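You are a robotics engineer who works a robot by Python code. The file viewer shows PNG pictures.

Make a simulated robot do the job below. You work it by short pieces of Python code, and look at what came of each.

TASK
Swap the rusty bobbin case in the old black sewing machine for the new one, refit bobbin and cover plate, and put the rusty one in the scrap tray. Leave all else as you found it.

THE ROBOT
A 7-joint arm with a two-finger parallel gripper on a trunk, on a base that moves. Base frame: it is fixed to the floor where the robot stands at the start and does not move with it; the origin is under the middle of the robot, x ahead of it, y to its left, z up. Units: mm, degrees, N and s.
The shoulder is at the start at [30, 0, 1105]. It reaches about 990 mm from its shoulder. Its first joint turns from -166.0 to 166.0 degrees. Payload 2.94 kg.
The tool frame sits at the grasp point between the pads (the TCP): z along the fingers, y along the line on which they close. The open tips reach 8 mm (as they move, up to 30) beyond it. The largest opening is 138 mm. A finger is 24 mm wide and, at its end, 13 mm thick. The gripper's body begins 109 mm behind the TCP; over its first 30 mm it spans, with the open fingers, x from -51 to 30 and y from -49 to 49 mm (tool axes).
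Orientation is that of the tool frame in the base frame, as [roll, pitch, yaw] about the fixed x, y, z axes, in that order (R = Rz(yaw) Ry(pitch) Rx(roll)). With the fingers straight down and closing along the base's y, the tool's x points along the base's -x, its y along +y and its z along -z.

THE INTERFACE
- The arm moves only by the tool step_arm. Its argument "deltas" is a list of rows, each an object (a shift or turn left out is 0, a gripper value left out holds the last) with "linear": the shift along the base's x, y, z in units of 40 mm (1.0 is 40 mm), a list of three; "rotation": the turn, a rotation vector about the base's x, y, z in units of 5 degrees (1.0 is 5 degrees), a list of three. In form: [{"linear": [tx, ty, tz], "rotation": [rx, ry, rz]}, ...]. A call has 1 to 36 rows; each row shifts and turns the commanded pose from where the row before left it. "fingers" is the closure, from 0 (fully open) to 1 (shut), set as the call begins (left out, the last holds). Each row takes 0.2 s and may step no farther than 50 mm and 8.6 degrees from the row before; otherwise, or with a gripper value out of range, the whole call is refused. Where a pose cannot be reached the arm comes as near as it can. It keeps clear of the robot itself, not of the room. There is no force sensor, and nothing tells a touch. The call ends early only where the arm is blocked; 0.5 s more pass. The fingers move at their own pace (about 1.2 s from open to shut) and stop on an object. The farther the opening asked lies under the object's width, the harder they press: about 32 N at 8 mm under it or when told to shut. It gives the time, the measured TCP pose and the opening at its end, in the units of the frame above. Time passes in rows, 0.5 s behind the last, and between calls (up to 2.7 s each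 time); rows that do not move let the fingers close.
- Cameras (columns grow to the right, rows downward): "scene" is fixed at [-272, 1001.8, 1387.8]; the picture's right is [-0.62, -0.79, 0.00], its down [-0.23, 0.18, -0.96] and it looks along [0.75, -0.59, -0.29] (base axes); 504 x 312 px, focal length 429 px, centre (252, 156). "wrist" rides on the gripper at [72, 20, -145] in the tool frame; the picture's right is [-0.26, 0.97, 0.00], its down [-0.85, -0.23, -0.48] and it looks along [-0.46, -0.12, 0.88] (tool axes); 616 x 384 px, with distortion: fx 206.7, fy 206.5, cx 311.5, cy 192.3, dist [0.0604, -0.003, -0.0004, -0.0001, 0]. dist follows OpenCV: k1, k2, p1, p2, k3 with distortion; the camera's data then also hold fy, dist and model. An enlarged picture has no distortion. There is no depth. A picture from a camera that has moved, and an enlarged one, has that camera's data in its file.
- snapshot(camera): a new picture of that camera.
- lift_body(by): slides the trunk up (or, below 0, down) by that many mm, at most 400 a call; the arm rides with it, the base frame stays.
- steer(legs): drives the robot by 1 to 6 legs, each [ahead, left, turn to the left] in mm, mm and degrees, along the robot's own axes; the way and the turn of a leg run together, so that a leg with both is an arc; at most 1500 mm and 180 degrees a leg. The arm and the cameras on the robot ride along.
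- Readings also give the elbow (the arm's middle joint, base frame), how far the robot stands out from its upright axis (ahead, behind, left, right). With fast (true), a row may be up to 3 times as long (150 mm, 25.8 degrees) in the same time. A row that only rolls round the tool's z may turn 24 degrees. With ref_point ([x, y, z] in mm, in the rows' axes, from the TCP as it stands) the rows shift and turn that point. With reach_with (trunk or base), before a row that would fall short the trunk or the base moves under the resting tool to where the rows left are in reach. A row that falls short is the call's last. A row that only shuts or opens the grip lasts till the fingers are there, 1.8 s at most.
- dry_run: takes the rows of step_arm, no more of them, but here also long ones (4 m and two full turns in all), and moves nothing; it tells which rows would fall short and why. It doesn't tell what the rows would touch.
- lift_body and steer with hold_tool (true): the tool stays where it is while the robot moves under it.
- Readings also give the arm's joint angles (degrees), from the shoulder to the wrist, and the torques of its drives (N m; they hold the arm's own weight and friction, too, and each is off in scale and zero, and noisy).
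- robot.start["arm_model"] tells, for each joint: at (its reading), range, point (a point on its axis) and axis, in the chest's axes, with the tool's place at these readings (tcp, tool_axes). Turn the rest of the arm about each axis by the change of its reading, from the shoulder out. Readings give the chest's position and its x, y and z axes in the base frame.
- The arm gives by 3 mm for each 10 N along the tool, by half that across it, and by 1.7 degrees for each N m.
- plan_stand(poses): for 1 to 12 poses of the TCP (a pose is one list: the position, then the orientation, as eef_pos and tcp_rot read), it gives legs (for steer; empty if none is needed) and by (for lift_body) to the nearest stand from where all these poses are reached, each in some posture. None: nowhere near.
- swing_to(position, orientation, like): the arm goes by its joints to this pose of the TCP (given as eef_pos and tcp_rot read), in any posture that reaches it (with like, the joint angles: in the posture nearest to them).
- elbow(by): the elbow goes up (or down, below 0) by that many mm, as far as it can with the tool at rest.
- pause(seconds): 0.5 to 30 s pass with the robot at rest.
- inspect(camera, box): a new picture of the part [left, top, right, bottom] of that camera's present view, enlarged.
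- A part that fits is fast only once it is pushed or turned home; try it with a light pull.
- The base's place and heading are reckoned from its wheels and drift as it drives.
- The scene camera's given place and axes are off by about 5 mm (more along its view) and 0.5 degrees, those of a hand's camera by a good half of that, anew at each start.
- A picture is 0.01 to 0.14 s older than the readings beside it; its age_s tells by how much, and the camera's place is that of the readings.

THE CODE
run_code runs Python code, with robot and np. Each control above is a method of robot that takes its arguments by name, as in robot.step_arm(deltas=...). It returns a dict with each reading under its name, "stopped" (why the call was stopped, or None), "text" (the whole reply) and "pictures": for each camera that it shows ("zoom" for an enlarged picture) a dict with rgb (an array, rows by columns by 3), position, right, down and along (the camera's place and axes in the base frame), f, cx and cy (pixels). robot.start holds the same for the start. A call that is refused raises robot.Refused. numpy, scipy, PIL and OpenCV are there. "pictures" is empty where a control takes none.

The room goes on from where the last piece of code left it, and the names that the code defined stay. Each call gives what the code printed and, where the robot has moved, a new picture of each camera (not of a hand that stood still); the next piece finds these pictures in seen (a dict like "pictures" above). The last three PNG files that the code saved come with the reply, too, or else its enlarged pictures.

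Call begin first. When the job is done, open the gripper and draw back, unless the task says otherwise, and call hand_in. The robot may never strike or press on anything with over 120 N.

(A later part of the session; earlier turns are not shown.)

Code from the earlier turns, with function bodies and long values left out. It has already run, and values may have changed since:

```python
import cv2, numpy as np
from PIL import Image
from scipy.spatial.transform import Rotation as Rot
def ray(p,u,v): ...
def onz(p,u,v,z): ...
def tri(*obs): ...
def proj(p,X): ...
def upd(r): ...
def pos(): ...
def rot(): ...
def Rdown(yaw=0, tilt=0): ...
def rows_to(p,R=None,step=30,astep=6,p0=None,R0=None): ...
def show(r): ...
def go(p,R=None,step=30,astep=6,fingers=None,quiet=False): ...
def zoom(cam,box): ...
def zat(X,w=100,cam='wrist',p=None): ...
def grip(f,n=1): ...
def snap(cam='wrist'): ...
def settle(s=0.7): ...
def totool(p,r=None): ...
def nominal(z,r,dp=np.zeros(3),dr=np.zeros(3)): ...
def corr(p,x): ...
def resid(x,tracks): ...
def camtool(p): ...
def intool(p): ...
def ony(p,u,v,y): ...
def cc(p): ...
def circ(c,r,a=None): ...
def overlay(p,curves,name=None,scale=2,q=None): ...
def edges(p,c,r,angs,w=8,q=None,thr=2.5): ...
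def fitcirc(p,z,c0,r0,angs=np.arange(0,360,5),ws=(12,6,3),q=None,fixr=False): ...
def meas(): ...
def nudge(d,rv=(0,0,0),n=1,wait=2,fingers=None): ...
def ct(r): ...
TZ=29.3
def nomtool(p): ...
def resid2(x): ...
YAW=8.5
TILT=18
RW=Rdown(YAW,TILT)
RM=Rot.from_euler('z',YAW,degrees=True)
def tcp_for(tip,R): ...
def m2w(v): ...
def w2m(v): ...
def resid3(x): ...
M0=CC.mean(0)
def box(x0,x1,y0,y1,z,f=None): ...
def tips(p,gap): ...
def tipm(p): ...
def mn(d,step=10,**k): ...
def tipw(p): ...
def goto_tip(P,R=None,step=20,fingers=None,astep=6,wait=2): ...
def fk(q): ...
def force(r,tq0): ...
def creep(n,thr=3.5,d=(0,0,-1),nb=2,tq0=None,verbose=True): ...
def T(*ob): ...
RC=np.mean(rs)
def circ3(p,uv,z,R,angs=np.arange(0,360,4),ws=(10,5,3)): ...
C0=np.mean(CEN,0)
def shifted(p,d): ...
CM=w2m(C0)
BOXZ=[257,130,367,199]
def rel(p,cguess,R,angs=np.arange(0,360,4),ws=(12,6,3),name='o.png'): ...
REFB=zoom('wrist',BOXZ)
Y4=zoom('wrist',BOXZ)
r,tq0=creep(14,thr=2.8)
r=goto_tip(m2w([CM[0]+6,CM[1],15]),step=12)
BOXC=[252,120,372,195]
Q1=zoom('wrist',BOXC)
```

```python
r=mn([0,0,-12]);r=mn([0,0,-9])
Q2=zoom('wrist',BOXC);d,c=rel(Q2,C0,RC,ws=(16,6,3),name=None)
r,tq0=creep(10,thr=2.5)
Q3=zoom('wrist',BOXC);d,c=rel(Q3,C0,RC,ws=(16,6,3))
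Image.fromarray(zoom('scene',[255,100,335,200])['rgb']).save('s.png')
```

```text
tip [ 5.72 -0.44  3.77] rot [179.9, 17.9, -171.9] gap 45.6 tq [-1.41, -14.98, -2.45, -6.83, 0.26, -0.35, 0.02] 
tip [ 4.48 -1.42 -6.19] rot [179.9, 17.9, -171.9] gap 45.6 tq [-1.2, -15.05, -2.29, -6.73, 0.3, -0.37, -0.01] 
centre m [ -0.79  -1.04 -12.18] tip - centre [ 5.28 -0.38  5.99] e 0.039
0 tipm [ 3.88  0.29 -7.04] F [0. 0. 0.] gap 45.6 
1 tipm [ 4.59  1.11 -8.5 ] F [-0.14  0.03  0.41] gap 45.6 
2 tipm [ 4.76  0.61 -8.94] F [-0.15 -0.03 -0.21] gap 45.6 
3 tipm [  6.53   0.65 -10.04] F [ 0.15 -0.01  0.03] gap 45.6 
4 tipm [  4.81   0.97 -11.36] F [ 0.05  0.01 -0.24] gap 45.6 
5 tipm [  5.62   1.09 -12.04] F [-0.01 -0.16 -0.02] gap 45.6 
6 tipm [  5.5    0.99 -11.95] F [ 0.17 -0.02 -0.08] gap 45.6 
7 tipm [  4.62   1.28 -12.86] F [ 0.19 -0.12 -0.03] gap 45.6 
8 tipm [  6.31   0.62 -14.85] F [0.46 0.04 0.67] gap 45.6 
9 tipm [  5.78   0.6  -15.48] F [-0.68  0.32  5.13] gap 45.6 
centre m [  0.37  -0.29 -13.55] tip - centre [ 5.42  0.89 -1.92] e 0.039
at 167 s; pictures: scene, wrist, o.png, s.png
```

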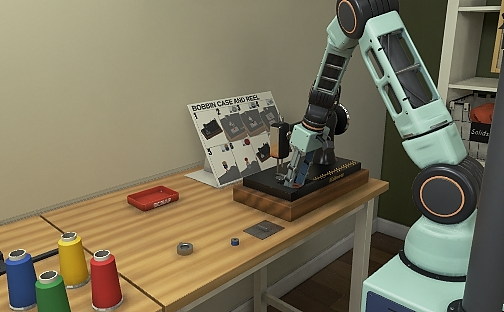

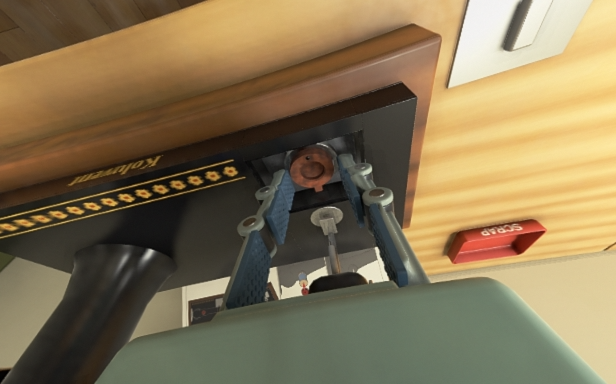

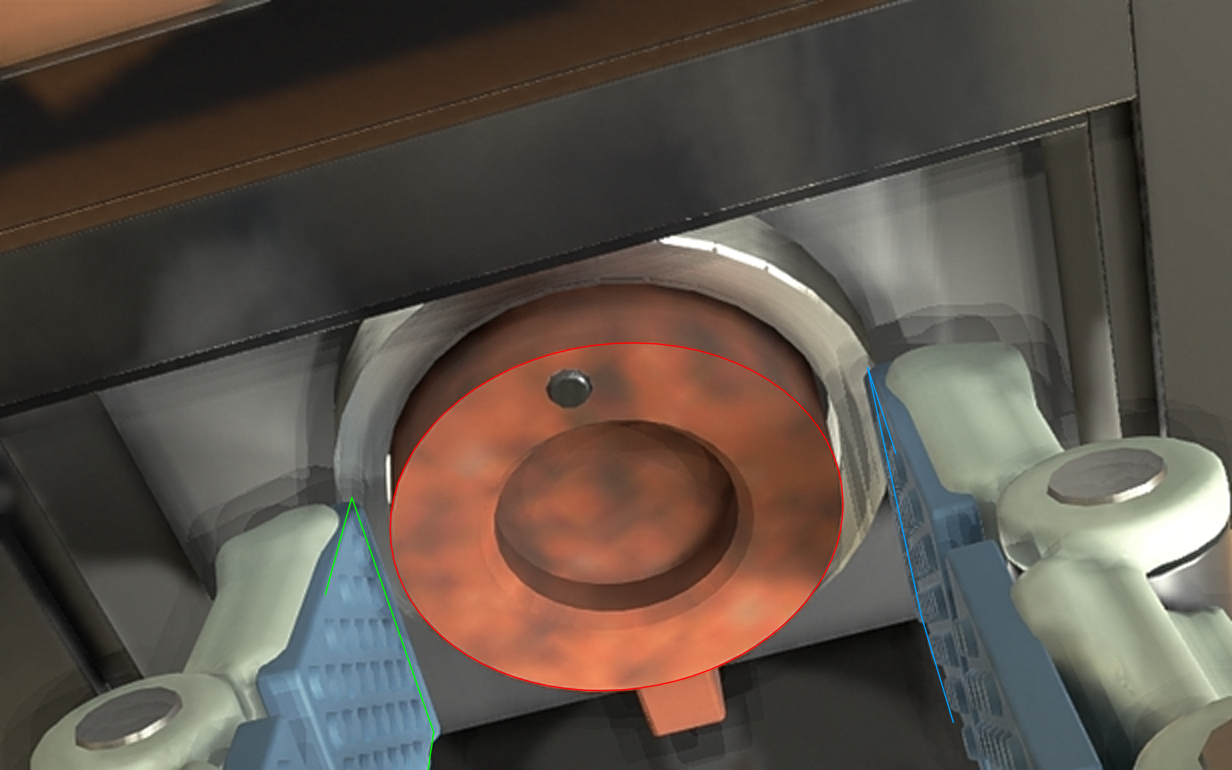

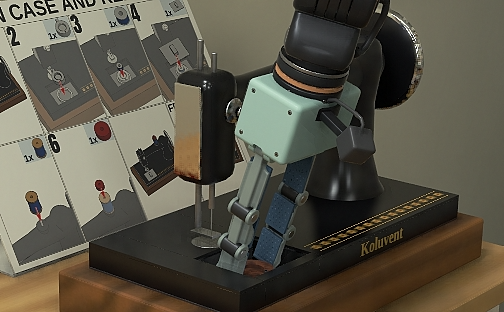

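```python
r=mn([0,-0.7,2.2])
Q4=zoom('wrist',BOXC);d,c=rel(Q4,C0,RC,ws=(16,6,3),name=None)
r=grip(0.70);r=grip(0.80,3);r=settle();show(r);print(force(r,tq0))
REFK=zoom('wrist',BOXC);REFKw=snap();dREFK,cREFK=rel(REFK,c,RC,angs=np.r_[110:250:3,-50:50:3],ws=(16,6,3),name='o1.png')
for i in range(6):
    r=mn([0,0,1.2]);F=force(r,tq0);print(F)
    if F[2]<-15: break
Q5=zoom('wrist',BOXC);Image.fromarray(Q5['rgb']).save('o2.png')
Image.fromarray(zoom('scene',[270,165,320,196])['rgb']).save('s.png')
```

```text
tip [  5.23  -0.03 -13.94] rot [180.0, 17.9, -171.9] gap 45.2 tq [-0.26, -14.22, -2.48, -6.74, 0.25, -0.29, -0.05] 
centre m [  0.04  -1.08 -12.34] tip - centre [ 5.2   1.06 -1.61] e 0.031
t 170.5 pos [589.2, 178.2, 948.2] rot [179.9, 17.9, -171.9] gap 39.5 stopped None
[-0.18 -0.21  0.11]
centre m [ -0.35   0.82 -13.44] tip - centre [ 4.99  0.05 -1.77] e 0.03
tip [  5.33   0.53 -13.65] rot [179.9, 17.9, -171.9] gap 39.5 tq [-0.85, -14.9, -2.23, -7.13, 0.36, -0.32, -0.02] 
[-0.16 -0.09 -0.14]
tip [  4.33   0.62 -11.53] rot [179.9, 17.9, -171.9] gap 39.5 tq [-1.13, -14.88, -2.51, -7.26, 0.35, -0.35, -0.03] 
[-0.18  0.01 -0.29]
tip [  4.61  -0.08 -11.37] rot [180.0, 17.8, -171.9] gap 39.5 tq [-0.88, -15.56, -2.0, -7.03, 0.54, -0.44, -0.07] 
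[-0.54 -0.28 -0.66]
tip [ 4.61  0.95 -8.92] rot [179.9, 17.9, -171.9] gap 39.5 tq [-1.19, -15.24, -2.26, -7.27, 0.39, -0.33, -0.02] 
[-0.18 -0.29 -0.75]
tip [ 4.46  0.82 -8.75] rot [179.9, 17.9, -171.9] gap 39.5 tq [-1.14, -14.97, -2.39, -7.14, 0.34, -0.33, -0.03] 
[-0.08 -0.11 -0.34]
tip [ 5.1   0.44 -7.26] rot [179.9, 17.9, -171.9] gap 39.5 tq [-1.07, -14.76, -2.41, -7.12, 0.35, -0.35, -0.04] 
[-0.25  0.01  0.06]
at 175 s; pictures: scene, wrist, o1.png, o2.png, s.png
```

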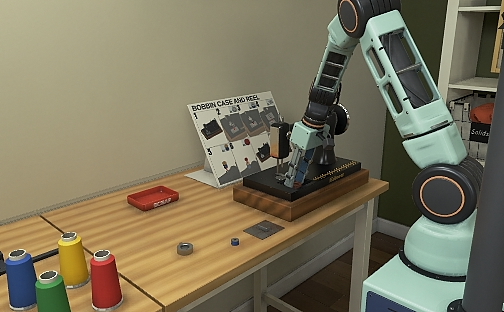

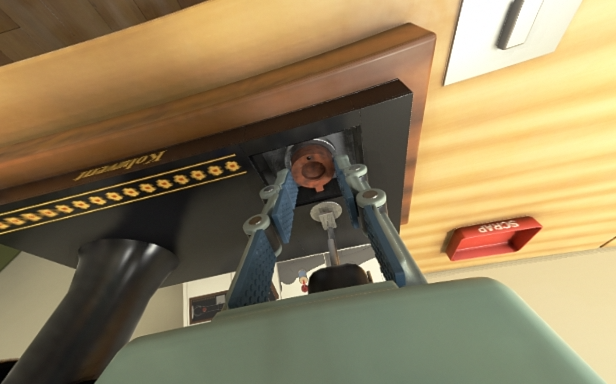

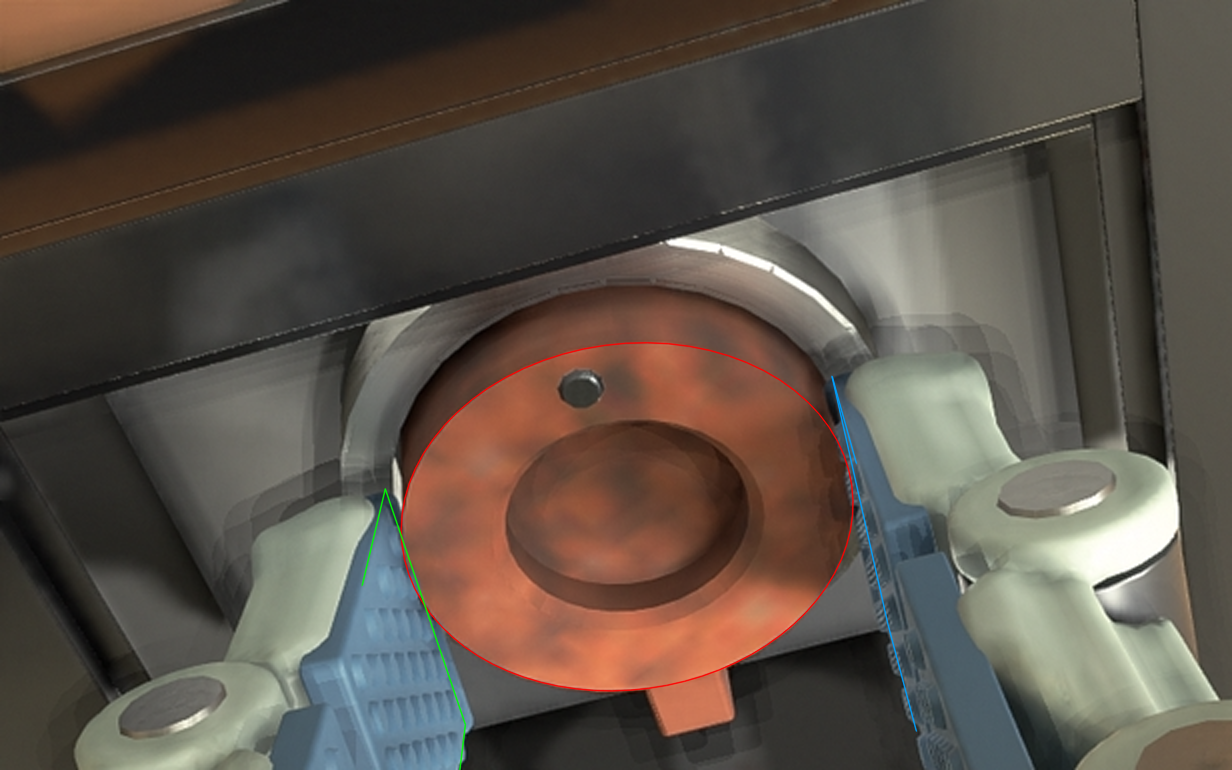

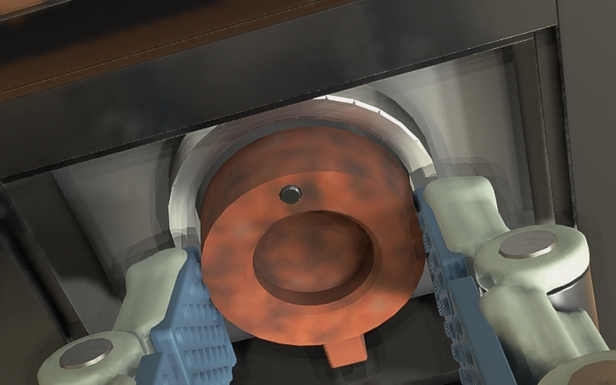

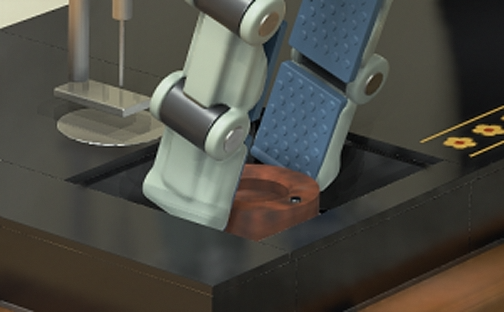

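```python
r=mn([0,0,10]);Q6=zoom('wrist',BOXC)
r=mn([0,0,25]);r=mn([0,0,15]);Q7=zoom('wrist',[252,100,372,175])
r=mn([-35,0,10])
r=goto_tip(m2w([-40,200,55]))
r=goto_tip(m2w([55,300,30]))
r=goto_tip(m2w([55,300,-55]),step=15)
r,tq0=creep(14,thr=2.8)
Q8=zoom('wrist',BOXC)
```

```text
tip [3.86 1.21 3.77] rot [179.9, 17.9, -171.9] gap 39.5 tq [-1.68, -14.12, -2.25, -7.29, 0.34, -0.42, 0.01] 
tip [ 6.01  0.68 28.05] rot [180.0, 17.9, -171.9] gap 39.5 tq [-0.65, -14.0, -2.14, -7.21, 0.45, -0.4, -0.05] 
tip [ 5.61  0.22 42.98] rot [180.0, 17.9, -171.9] gap 39.5 tq [-1.03, -13.87, -2.26, -7.93, 0.31, -0.27, 0.03] 
tip [-29.21   0.3   53.21] rot [179.9, 17.9, -171.9] gap 39.5 tq [-1.4, -11.67, -1.73, -8.22, 0.25, -0.3, 0.02] 
tipw [520.77 369.82 987.52] tipm [-42.54 200.25  54.46] rot [-179.9, 17.9, -171.2] gap 39.5 q [-38.0, 6.1, -38.7, 122.4, 6.8, 35.0, -5.4] tq [-0.87, -9.61, -0.25, -7.56, 0.19, -0.67, -0.03] 
tipw [602.5  482.83 962.72] tipm [ 55.   299.93  29.66] rot [-179.9, 18.0, -171.2] gap 39.5 q [-41.6, 26.3, -35.9, 102.9, 19.0, 38.7, -2.7] tq [-0.6, -15.53, -2.28, -7.6, 0.15, -0.7, -0.07] 
tipw [600.26 482.6  879.12] tipm [ 52.75 300.04 -53.95] rot [179.9, 18.0, -171.8] gap 39.5 q [-36.3, 33.1, -29.0, 107.2, 24.8, 27.3, -6.8] tq [-0.7, -16.98, -2.28, -7.13, 0.12, -0.5, -0.07] 
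0 tipm [ 53.33 300.58 -55.57] F [0. 0. 0.] gap 39.5 
1 tipm [ 53.32 300.7  -55.59] F [-0.25 -0.03  0.37] gap 39.5 
2 tipm [ 54.35 300.36 -57.92] F [ 0.2  -0.07 -0.08] gap 39.5 
3 tipm [ 54.61 300.75 -58.42] F [-0.2  -0.14  0.06] gap 39.5 
4 tipm [ 55.06 300.   -60.77] F [ 0.11  0.04 -0.44] gap 39.5 
5 tipm [ 55.31 299.82 -60.  ] F [ 0.12 -0.16 -0.29] gap 39.5 
6 tipm [ 55.8  299.94 -60.73] F [-0.68 -0.08  0.9 ] gap 39.5 
7 tipm [ 56.67 299.99 -62.98] F [ 0.34  0.07 -0.62] gap 39.5 
8 tipm [ 56.77 299.96 -63.19] F [ 0.36 -0.13  1.73] gap 39.5 
9 tipm [ 56.7  300.04 -63.18] F [0.56 0.13 2.24] gap 39.5 
10 tipm [ 56.7  299.99 -63.28] F [0.24 0.07 4.77] gap 39.5
at 193 s; pictures: scene, wrist, 393_zoom.png, 398_zoom.png, 432_zoom.png
```

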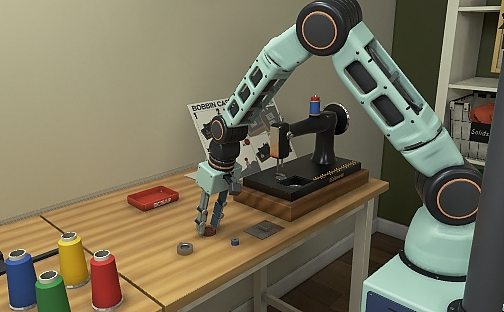

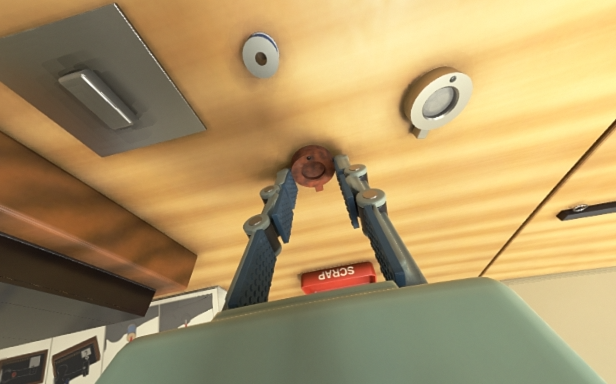

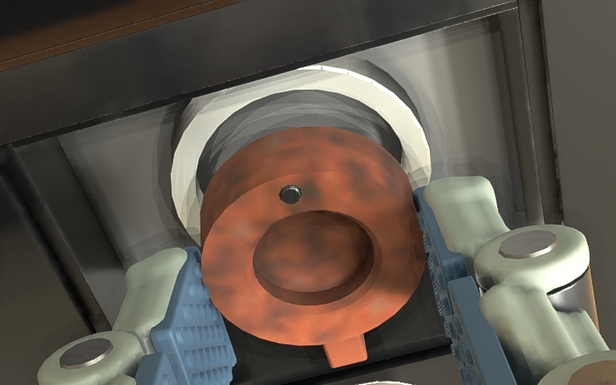

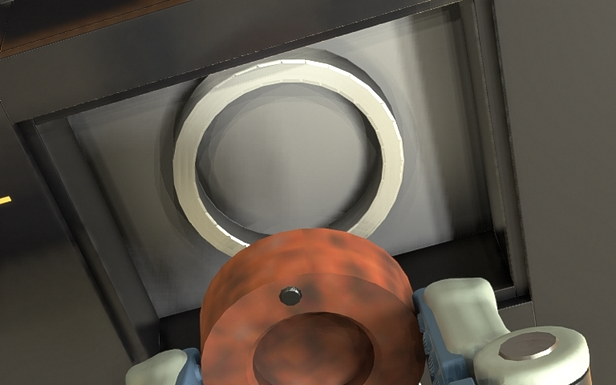

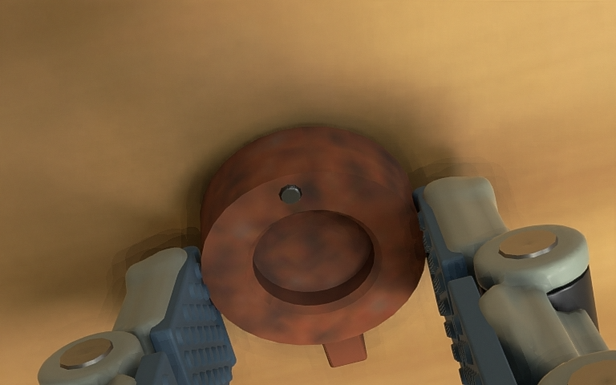

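```python
r=mn([0,0,2]);OLD_TIP=np.array([56.5,300.0,-63.1])
r=grip(0.62,3);Q9=zoom('wrist',BOXC)
r=mn([0,0,30],step=15)
r=goto_tip(m2w([-20,260,50]),fingers=0.45)
r=goto_tip(m2w([-40,100,55]))
r=goto_tip(m2w([-40,0,50]))
r=goto_tip(m2w([-25,0,22]),Rdown(YAW,6),step=12)
H1=zat(m2w([0,0,-18]),100)
r=goto_tip(m2w([-10,0,22]),RW,step=12)
H2=zat(m2w([0,0,-18]),100)
H2s=zoom('scene',[270,165,320,196])
```

```text
tip [ 56.63 299.96 -63.24] rot [180.0, 18.1, -171.8] gap 39.5 tq [-0.93, -15.09, -2.06, -5.29, 0.02, -0.22, -0.05] 
tip [ 56.02 299.55 -33.95] rot [179.9, 18.2, -171.8] gap 52.5 tq [-1.44, -15.67, -2.77, -6.99, 0.02, -0.46, 0.02] 
tipw [531.84 432.8  982.16] tipm [-22.28 260.89  49.1 ] rot [179.9, 18.2, -171.8] gap 76.3 q [-46.7, 11.5, -40.2, 118.3, 8.4, 35.1, 2.2] tq [-0.88, -10.07, -0.87, -7.88, 0.06, -0.52, 0.0] 
tipw [538.7  269.61 987.83] tipm [-39.62  98.48  54.77] rot [-180.0, 17.8, -171.1] gap 76.3 q [-27.5, 9.8, -45.1, 119.3, 19.5, 38.1, -30.5] tq [-1.43, -9.96, -1.21, -7.47, 0.14, -0.58, 0.02] 
tipw [552.08 171.95 983.81] tipm [-40.82  -0.08  50.74] rot [179.9, 17.7, -171.7] gap 76.3 q [-10.0, 16.4, -43.3, 113.2, 30.3, 43.1, -51.1] tq [-1.54, -11.85, -1.93, -7.35, 0.26, -0.45, 0.05] 
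tipw [566.94 173.46 954.89] tipm [-25.91  -0.78  21.83] rot [-179.7, 6.2, -171.6] gap 76.3 q [-10.6, 29.4, -44.4, 100.9, 28.3, 54.8, -45.1] tq [-1.22, -14.83, -2.92, -6.93, 0.22, -0.21, -0.08] 
tipw [583.18 176.75 955.38] tipm [-9.35  0.08 22.31] rot [-180.0, 18.1, -171.3] gap 76.3 q [-7.7, 22.9, -40.4, 110.4, 36.7, 41.0, -54.6] tq [-1.46, -13.66, -2.35, -7.62, 0.27, -0.24, 0.0]
at 203 s; pictures: scene, wrist, 453_zoom.png, 458_zoom.png, 459_zoom.png
```

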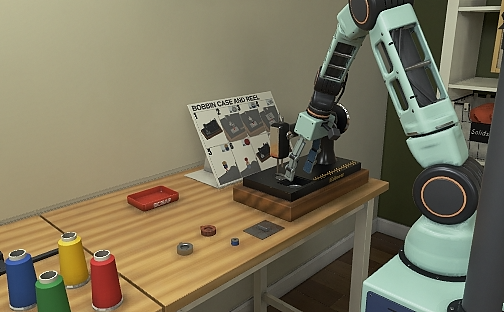

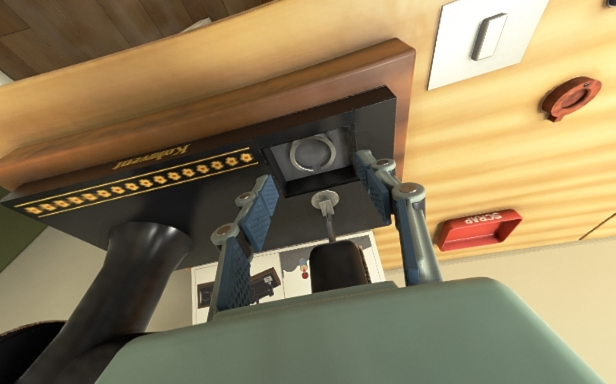

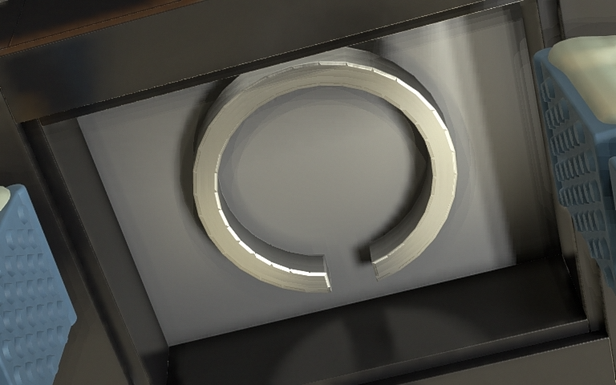

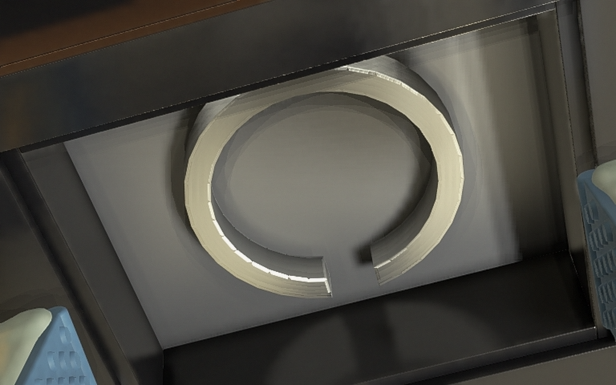

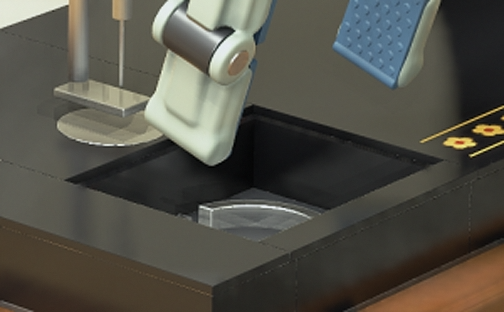

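```python
for P,a,b in [(H1,(332,292),(378,281)),(H2,(332,296),(380,285))]:
    c,rr,e=fitcirc(P,M0[2]-18.3,m2w([-0.5,0,-18.3]),24.2,angs=np.r_[20:140:3,220:340:3],ws=(12,6,3));print(w2m(c),rr,e)
    A=RM.inv().apply(onz(cc(P),*a,c[2])-c);B=RM.inv().apply(onz(cc(P),*b,c[2])-c);print(A,B,np.degrees(np.arctan2((A+B)[1],(A+B)[0])))
def lugang(p,c,a,b):
    A=onz(cc(p),*a,c[2]-1.5)-c;B=onz(cc(p),*b,c[2]-1.5)-c
    t,R=camtool(p);y=R.apply([0,1,0]);ty=np.degrees(np.arctan2(-y[0],y[1]))
    la=np.degrees(np.arctan2((A+B)[1],(A+B)[0]));print('lug world',round(la,2),'tool yaw',round(ty,2),'rel',round(la-ty,2),'width',np.linalg.norm(A-B).round(2));return la-ty
lugang(REFK,cREFK,(664/2,737/2),(735/2,721/2))
NC=np.array([551.5,576.5,872.4])
r=goto_tip(m2w([-40,0,55]))
r=goto_tip([540,560,975],Rdown(-8.7,TILT),fingers=0.62)
RN=Rdown(-8.7,TILT);RZN=Rot.from_euler('z',-8.7,degrees=True)
r=goto_tip(NC+RZN.apply([5,0,20]),RN,step=15)
E1=zoom('wrist',BOXC);d,c=rel(E1,NC,RC,ws=(20,8,3));print(RZN.inv().apply(RM.apply(d)))
```

```text
[ -1.81   0.66 -18.3 ] 24.41321699244113 0.035947992820460684
[24.12 -4.38  0.  ] [24.05  4.87  0.  ] 0.5887974319403133
[ -0.22  -0.15 -18.3 ] 24.473748723371926 0.02909504255847395
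[23.89 -4.35  0.  ] [24.04  4.94  0.  ] 0.7001351501242317
lug world 9.1 tool yaw 8.27 rel 0.83 width 6.97
tipw [552.32 172.97 987.41] tipm [-40.44   0.9   54.34] rot [-180.0, 18.1, -171.3] gap 76.3 q [-10.7, 15.8, -43.9, 113.5, 30.1, 42.9, -51.1] tq [-0.79, -11.16, -1.52, -8.12, 0.3, -0.28, 0.01] 
tipw [540.76 561.37 974.86] tipm [  5.54 386.74  41.8 ] rot [-179.7, 17.5, 171.0] gap 52.6 q [-63.8, 27.8, -46.0, 102.1, 11.5, 44.8, 33.7] tq [-0.58, -14.52, -2.79, -7.21, -0.05, -0.58, -0.05] 
tipw [555.93 576.28 891.46] tipm [ 22.75 399.25 -41.6 ] rot [179.7, 18.4, 171.2] gap 52.6 q [-58.9, 37.1, -40.3, 103.1, 18.9, 34.4, 30.0] tq [-1.11, -16.77, -3.9, -6.21, -0.12, -0.61, 0.0] 
centre m [ 19.1  401.58 -61.7 ] tip - centre [ 3.65 -2.33 20.1 ] e 0.033
[ 4.18 -1.15 20.1 ]
at 211 s; pictures: scene, wrist, o.png
```

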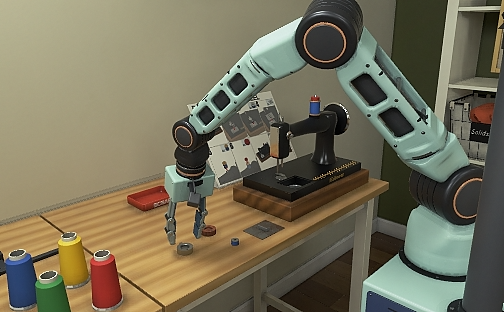

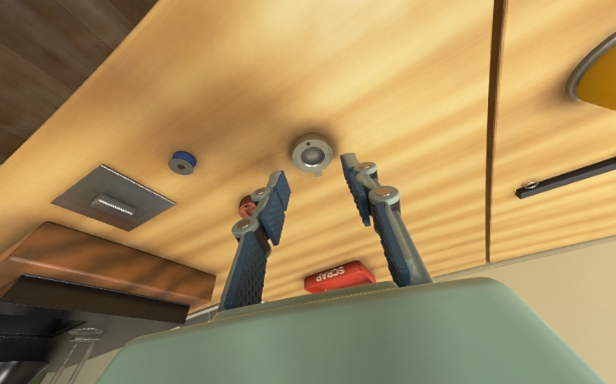

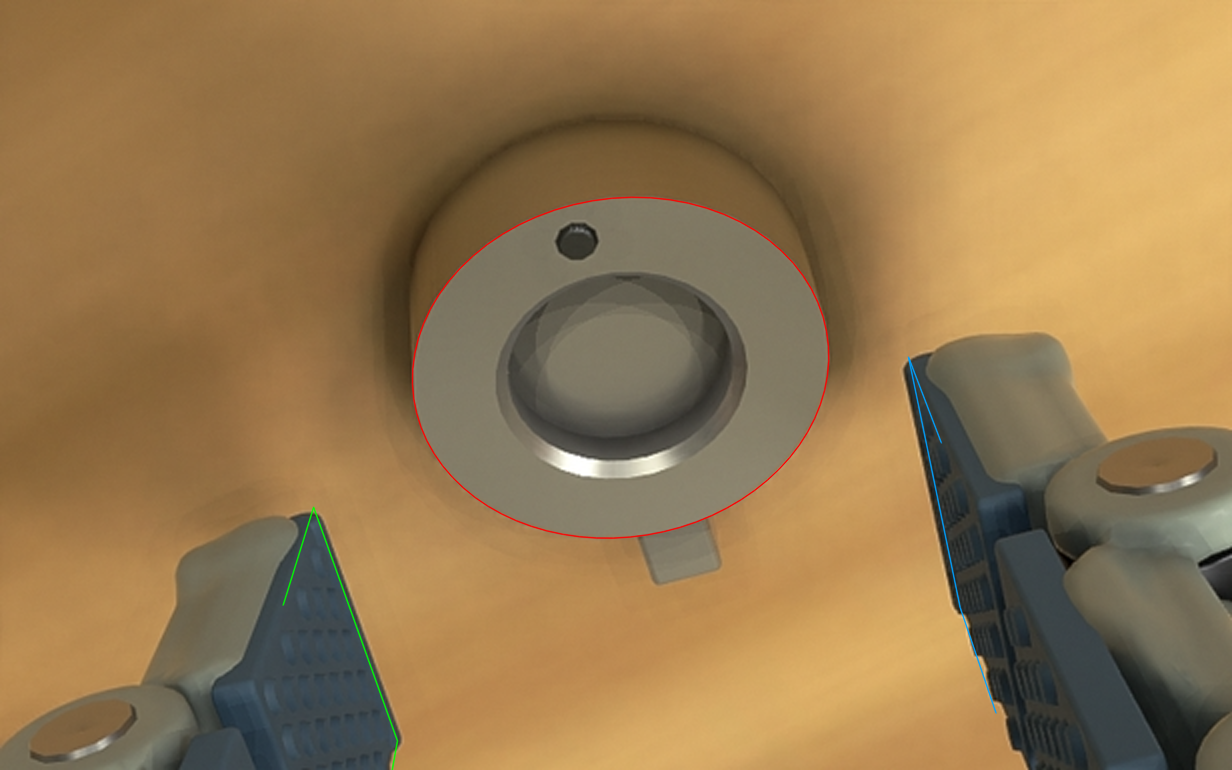

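```python
lugang(E1,c,(656/2,585/2),(722/2,568/2))
def toM(v,RZ): return RM.inv().apply(RZ.apply(v))
def fromM(v,RZ): return RZ.inv().apply(RM.apply(v))
dn=fromM(d,RZN)
r=mn(toM(np.array([5,0,3])-dn,RZN),step=8,fingers=0.66)
E2=zoom('wrist',BOXC);d,c=rel(E2,c,RC,ws=(20,8,3),name=None);dn=fromM(d,RZN);print(dn)
r=mn(toM(np.array([5,0,-0.9])-dn,RZN),step=8)
E3=zoom('wrist',BOXC);d,c=rel(E3,c,RC,ws=(20,8,3));dn=fromM(d,RZN);print(dn)
```

```text
lug world -7.47 tool yaw -8.58 rel 1.1 width 7.02
tip [ 23.63 398.29 -57.98] rot [179.7, 18.4, 171.2] gap 47.4 tq [-1.35, -16.73, -3.97, -6.63, -0.13, -0.44, 0.03] 
centre m [ 19.11 400.47 -61.98] tip - centre [ 4.52 -2.18  4.  ] e 0.029
[ 4.96 -0.74  4.  ]
tip [ 23.47 398.77 -62.6 ] rot [179.7, 18.4, 171.2] gap 47.4 tq [-1.27, -16.96, -3.91, -6.05, -0.11, -0.55, -0.05] 
centre m [ 19.04 400.97 -61.78] tip - centre [ 4.43 -2.21 -0.83] e 0.024
[ 4.88 -0.8  -0.83]
at 212 s; pictures: scene, wrist, o.png
```

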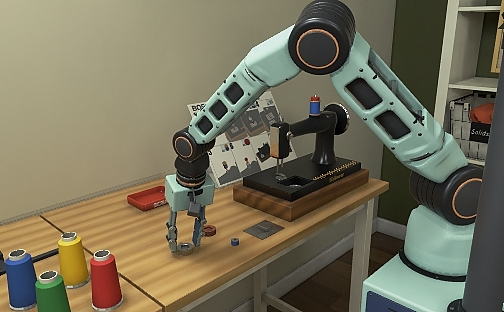

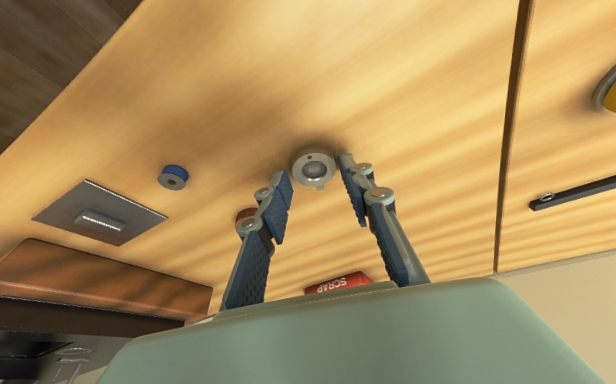

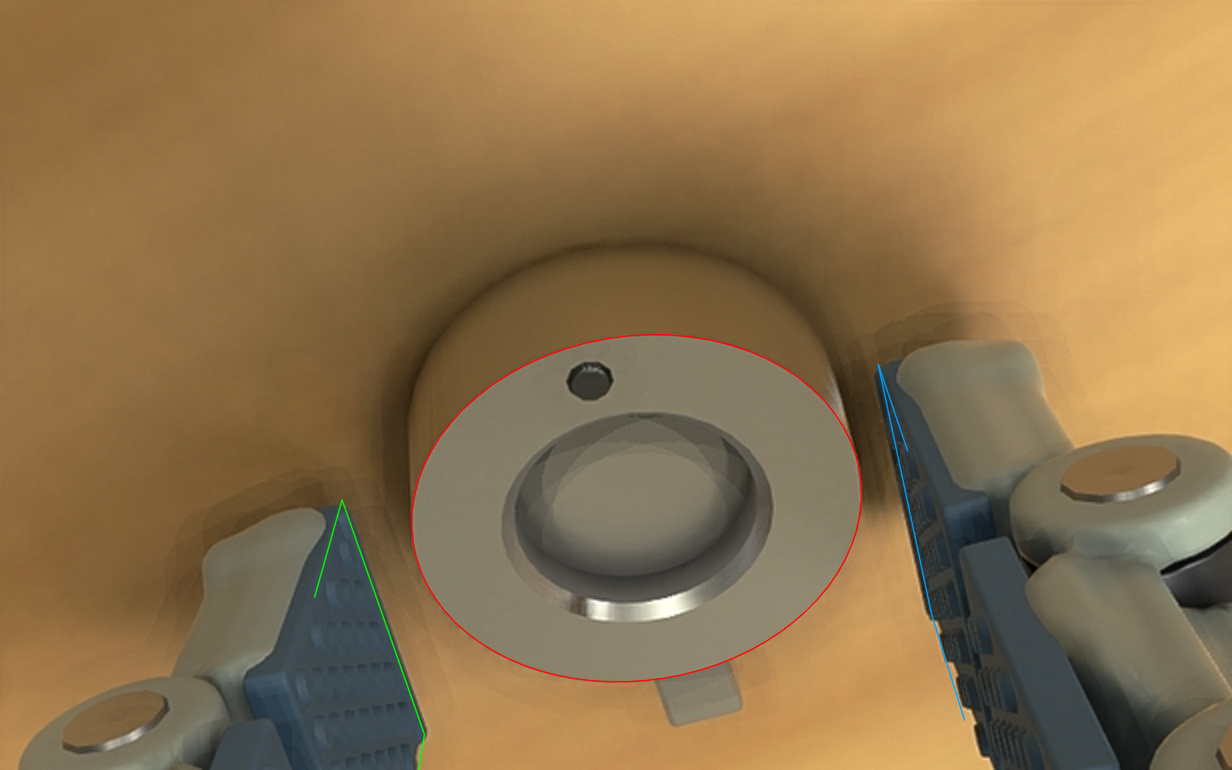

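```python
r=mn(toM(np.array([0,0.7,0]),RZN))
r=grip(0.70);r=grip(0.80,3);r=settle();show(r)
E4=zoom('wrist',BOXC);ANG=np.r_[110:250:3,-50:50:3]
d,c=rel(E4,c,RC,angs=ANG-17,ws=(16,6,3),name=None);print(fromM(d,RZN))
r=mn([0,0,8]);r=mn([0,0,40],step=15)
r=goto_tip([540,560,985],RN)
r=goto_tip(m2w([-40,200,55]),RW)
r=goto_tip(m2w([-40,0,55]),RW)
r=goto_tip(m2w([4,0,30]),RW,step=12)
E5=zoom('wrist',[252,108,372,183]);E5b=zoom('wrist',BOXC)
dN,cN=rel(E5b,tipw(E5b)-RM.apply([5,0,-0.9]),RC,angs=ANG,ws=(16,6,3),name='o1.png')
Image.fromarray(E5['rgb']).save('o2.png')
```

```text
tip [ 23.   399.61 -63.04] rot [179.7, 18.4, 171.2] gap 47.4 tq [-0.78, -16.99, -3.87, -6.2, -0.06, -0.55, -0.02] 
t 215.6 pos [547.1, 579.2, 899.4] rot [179.7, 18.4, 171.2] gap 39.6 stopped None
centre m [ 18.51 401.   -61.89] tip - centre [ 4.51 -1.35 -1.05] e 0.044
[ 4.7   0.05 -1.05]
tip [ 23.77 399.91 -54.74] rot [179.7, 18.4, 171.2] gap 39.6 tq [-0.7, -16.49, -3.56, -6.51, -0.07, -0.52, -0.07] 
tip [ 24.07 400.7  -13.76] rot [179.7, 18.4, 171.2] gap 39.6 tq [-0.8, -15.63, -3.78, -7.21, -0.11, -0.54, 0.01] 
tipw [539.84 561.12 984.93] tipm [  4.59 386.62  51.87] rot [-180.0, 17.8, 171.4] gap 39.6 q [-64.4, 26.5, -46.6, 102.4, 10.7, 45.1, 33.5] tq [-1.45, -13.55, -3.18, -8.01, -0.23, -0.44, 0.02] 
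tipw [521.81 370.15 986.82] tipm [-41.47 200.42  53.75] rot [-179.9, 17.8, -171.7] gap 39.6 q [-44.9, 7.3, -45.9, 122.2, 8.7, 35.1, -6.3] tq [-0.51, -9.07, -0.75, -7.57, 0.16, -0.69, -0.07] 
tipw [553.14 170.25 986.61] tipm [-40.02  -1.91  53.55] rot [180.0, 18.3, -171.4] gap 39.6 q [-12.3, 16.7, -46.6, 113.2, 32.4, 43.7, -53.4] tq [-0.71, -11.8, -1.55, -7.68, 0.45, -0.35, -0.04] 
tipw [598.22 180.5  962.15] tipm [ 6.07  1.56 29.08] rot [179.8, 18.0, -171.2] gap 39.6 q [-10.7, 25.5, -44.3, 107.1, 39.3, 44.2, -55.1] tq [-1.18, -13.75, -2.77, -7.65, 0.32, -0.27, 0.0] 
centre m [ 1.69  1.46 29.75] tip - centre [ 4.39  0.1  -0.67] e 0.068
at 226 s; pictures: scene, wrist, o1.png, o2.png
```

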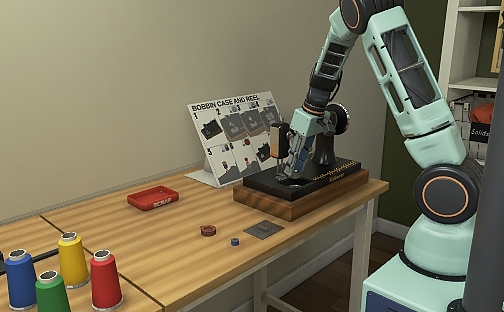

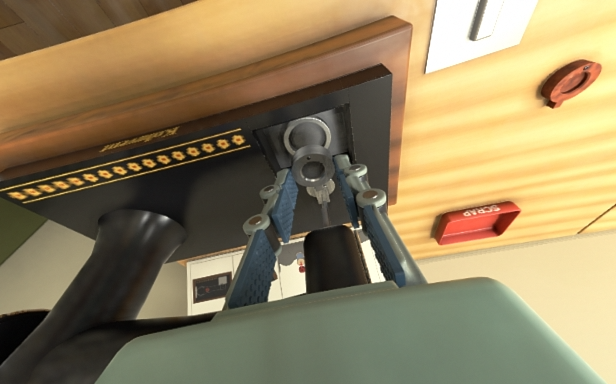

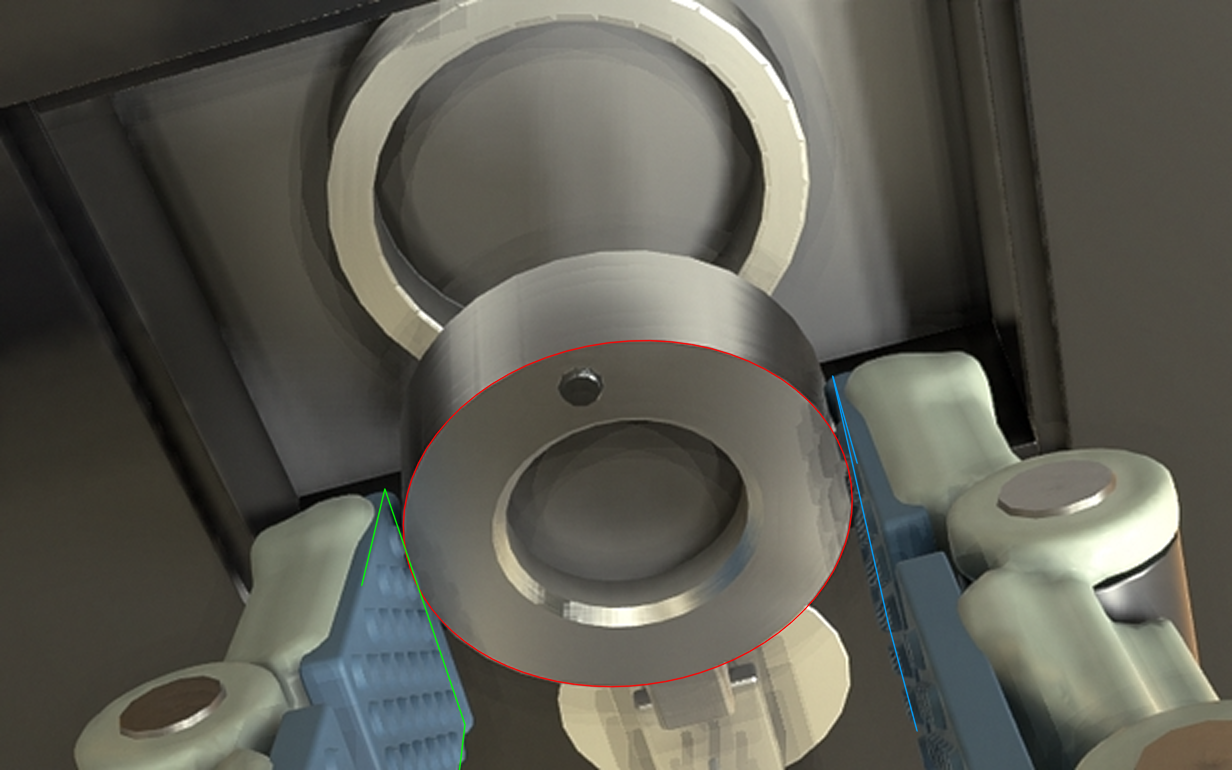

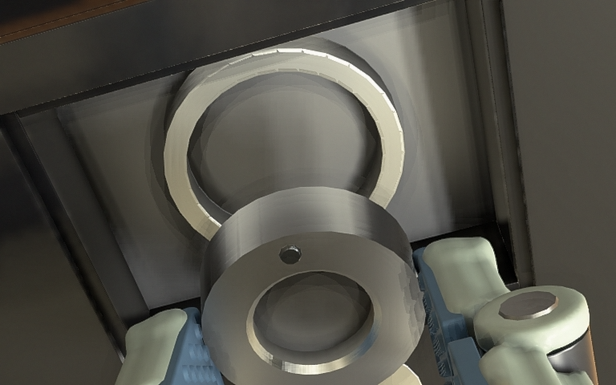

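```python
RR=24.3;RG=m2w([-0.8,0,-18.5]);RANG=np.r_[70:150:2,215:300:2]
for P,n in [(Q1,None),(Q7,'a.png'),(Q6,'b.png'),(E5,'c.png')]:
    dR,cR=rel(P,RG,RR,angs=RANG if P is not Q6 else np.r_[100:150:2,215:275:2],ws=(10,5,3),name=n)
print('Q1 case',rel(Q1,C0,RC,ws=(16,6,3),name=None)[0])
```

```text
centre m [ -2.16  -0.14 -16.98] tip - centre [ 6.77 -0.48 31.27] e 0.047
centre m [ -0.59   0.6  -16.75] tip - centre [ 6.2  -0.38 59.74] e 0.043
centre m [ -1.14   0.96 -18.12] tip - centre [ 5.    0.25 21.89] e 0.039
centre m [ -0.77   0.2  -17.99] tip - centre [ 6.84  1.36 47.08] e 0.048
centre m [ -1.14  -0.6  -11.25] tip - centre [ 5.75 -0.01 25.54] e 0.043
Q1 case [ 5.75 -0.01 25.54]
at 226 s; pictures: a.png, b.png, c.png
```

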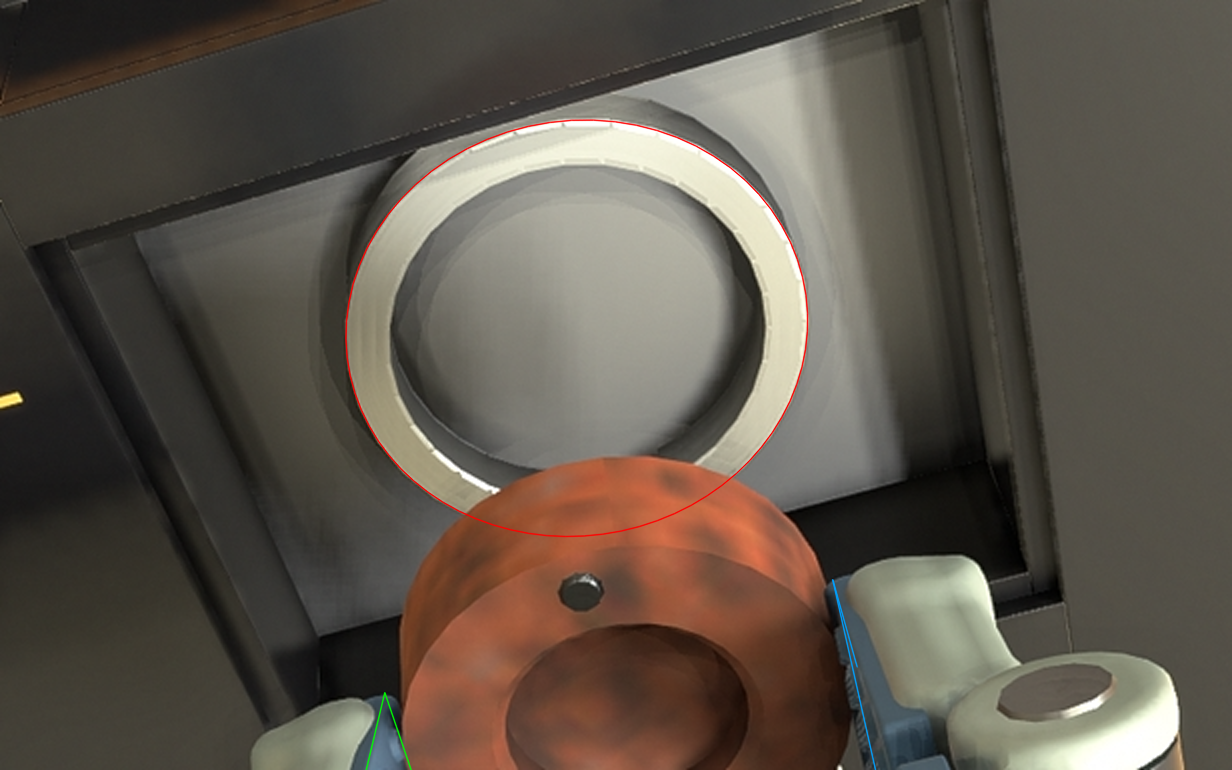

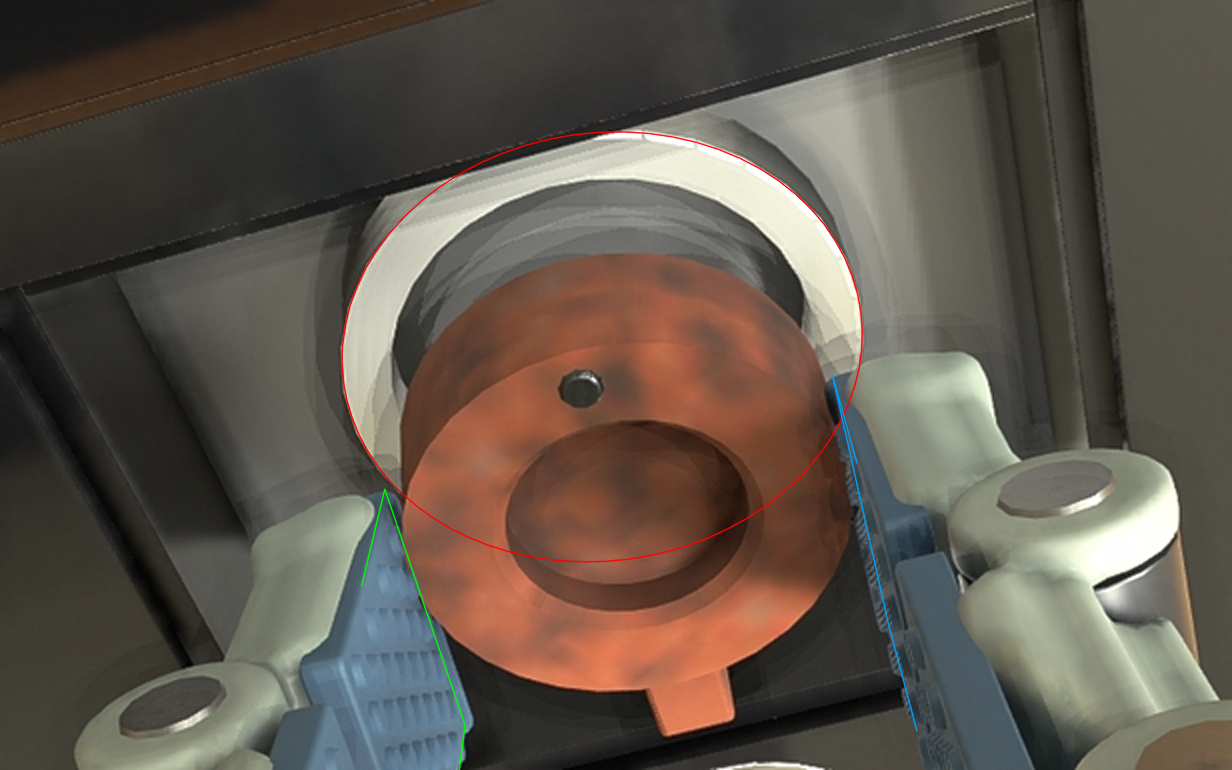

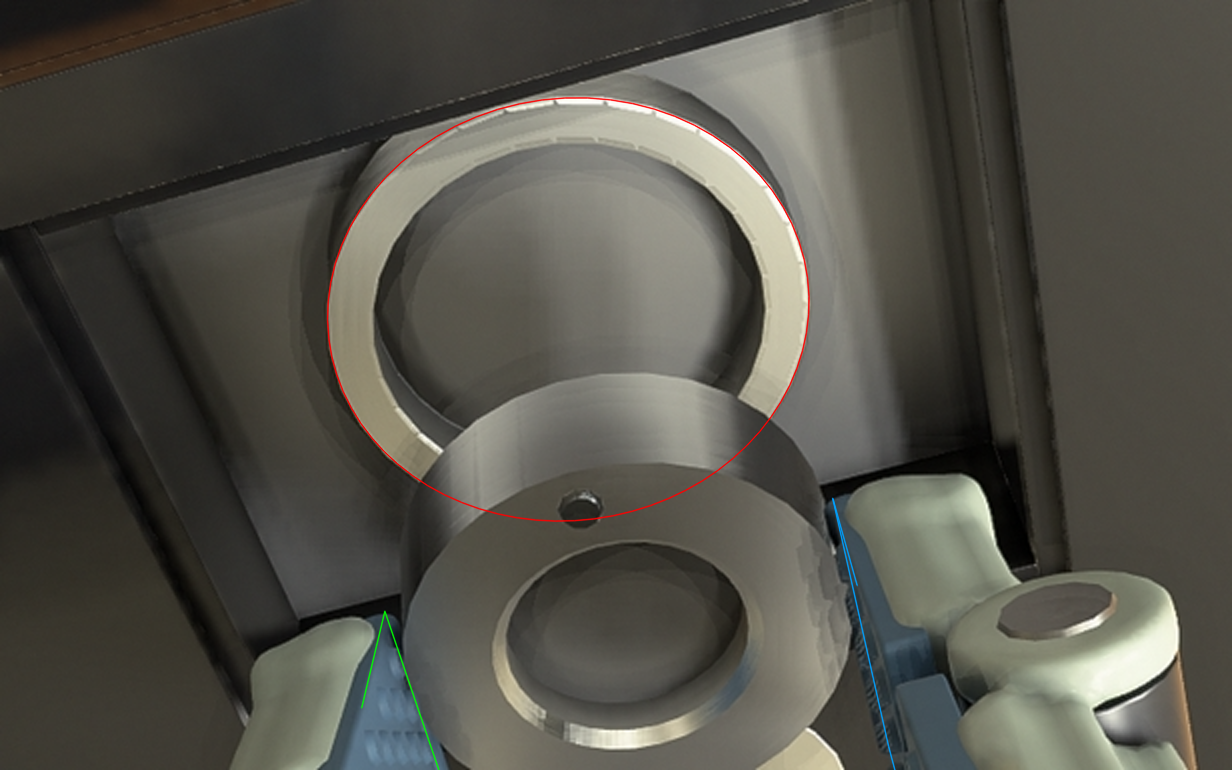

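```python
RR=24.45
print(rel(Q1,RG,RR,angs=RANG,ws=(10,5,3),name=None)[0]);print(rel(Q6,RG,RR,angs=np.r_[100:150:2,215:275:2],ws=(10,5,3),name=None)[0])
dR,cR=rel(E5,RG,RR,angs=RANG,ws=(10,5,3),name=None)
Rg=camtool(E4)[1];Rg=Rot.from_euler('xyz',[179.7,18.4,171.2],degrees=True)
RT=Rot.from_euler('z',8.1+8.8,degrees=True)*Rg
def fixrot(RT):
    rv=(RT*rot().inv()).as_rotvec(degrees=True)
    rows=[{'linear':[0,0,0],'rotation':(rv/5).tolist()},{'linear':[0,0,0]}]
    r=upd(robot.step_arm(deltas=rows,ref_point=rot().apply([0,0,TZ]).tolist()));print('rv',rv,r['tcp_rot'])
fixrot(RT)
r=mn(np.array([4.6,0.1,30])-dR,step=8)
E6=zoom('wrist',BOXC);RA2=np.r_[100:150:2,215:275:2]
dR,cR=rel(E6,RG,RR,angs=RA2,ws=(12,5,3),name=None)
r=mn(np.array([4.6,0.1,21])-dR,step=8)
E7=zoom('wrist',BOXC);dR,cR=rel(E7,RG,RR,angs=RA2,ws=(12,5,3))
```

```text
centre m [ -1.42  -0.24 -18.07] tip - centre [ 6.03 -0.37 32.36] e 0.044
[ 6.03 -0.37 32.36]
centre m [ -0.41   0.85 -19.1 ] tip - centre [ 4.27  0.36 22.87] e 0.038
[ 4.27  0.36 22.87]
centre m [ -0.04   0.09 -19.15] tip - centre [ 6.11  1.46 48.24] e 0.048
rv [ 0.15 -0.38 -0.67] [179.8, 18.2, -171.9]
tip [ 4.42  0.02 11.48] rot [179.8, 18.0, -171.8] gap 39.6 tq [-1.52, -14.85, -3.05, -7.17, 0.3, -0.34, 0.01] 
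centre m [ -0.21   0.15 -18.91] tip - centre [ 4.63 -0.13 30.39] e 0.039
tip [4.11 0.52 2.77] rot [179.8, 18.1, -171.8] gap 39.6 tq [-1.4, -14.5, -3.12, -7.17, 0.28, -0.22, 0.0] 
centre m [  0.07  -0.12 -18.61] tip - centre [ 4.04  0.64 21.38] e 0.039
at 229 s; pictures: scene, wrist, o.png
```

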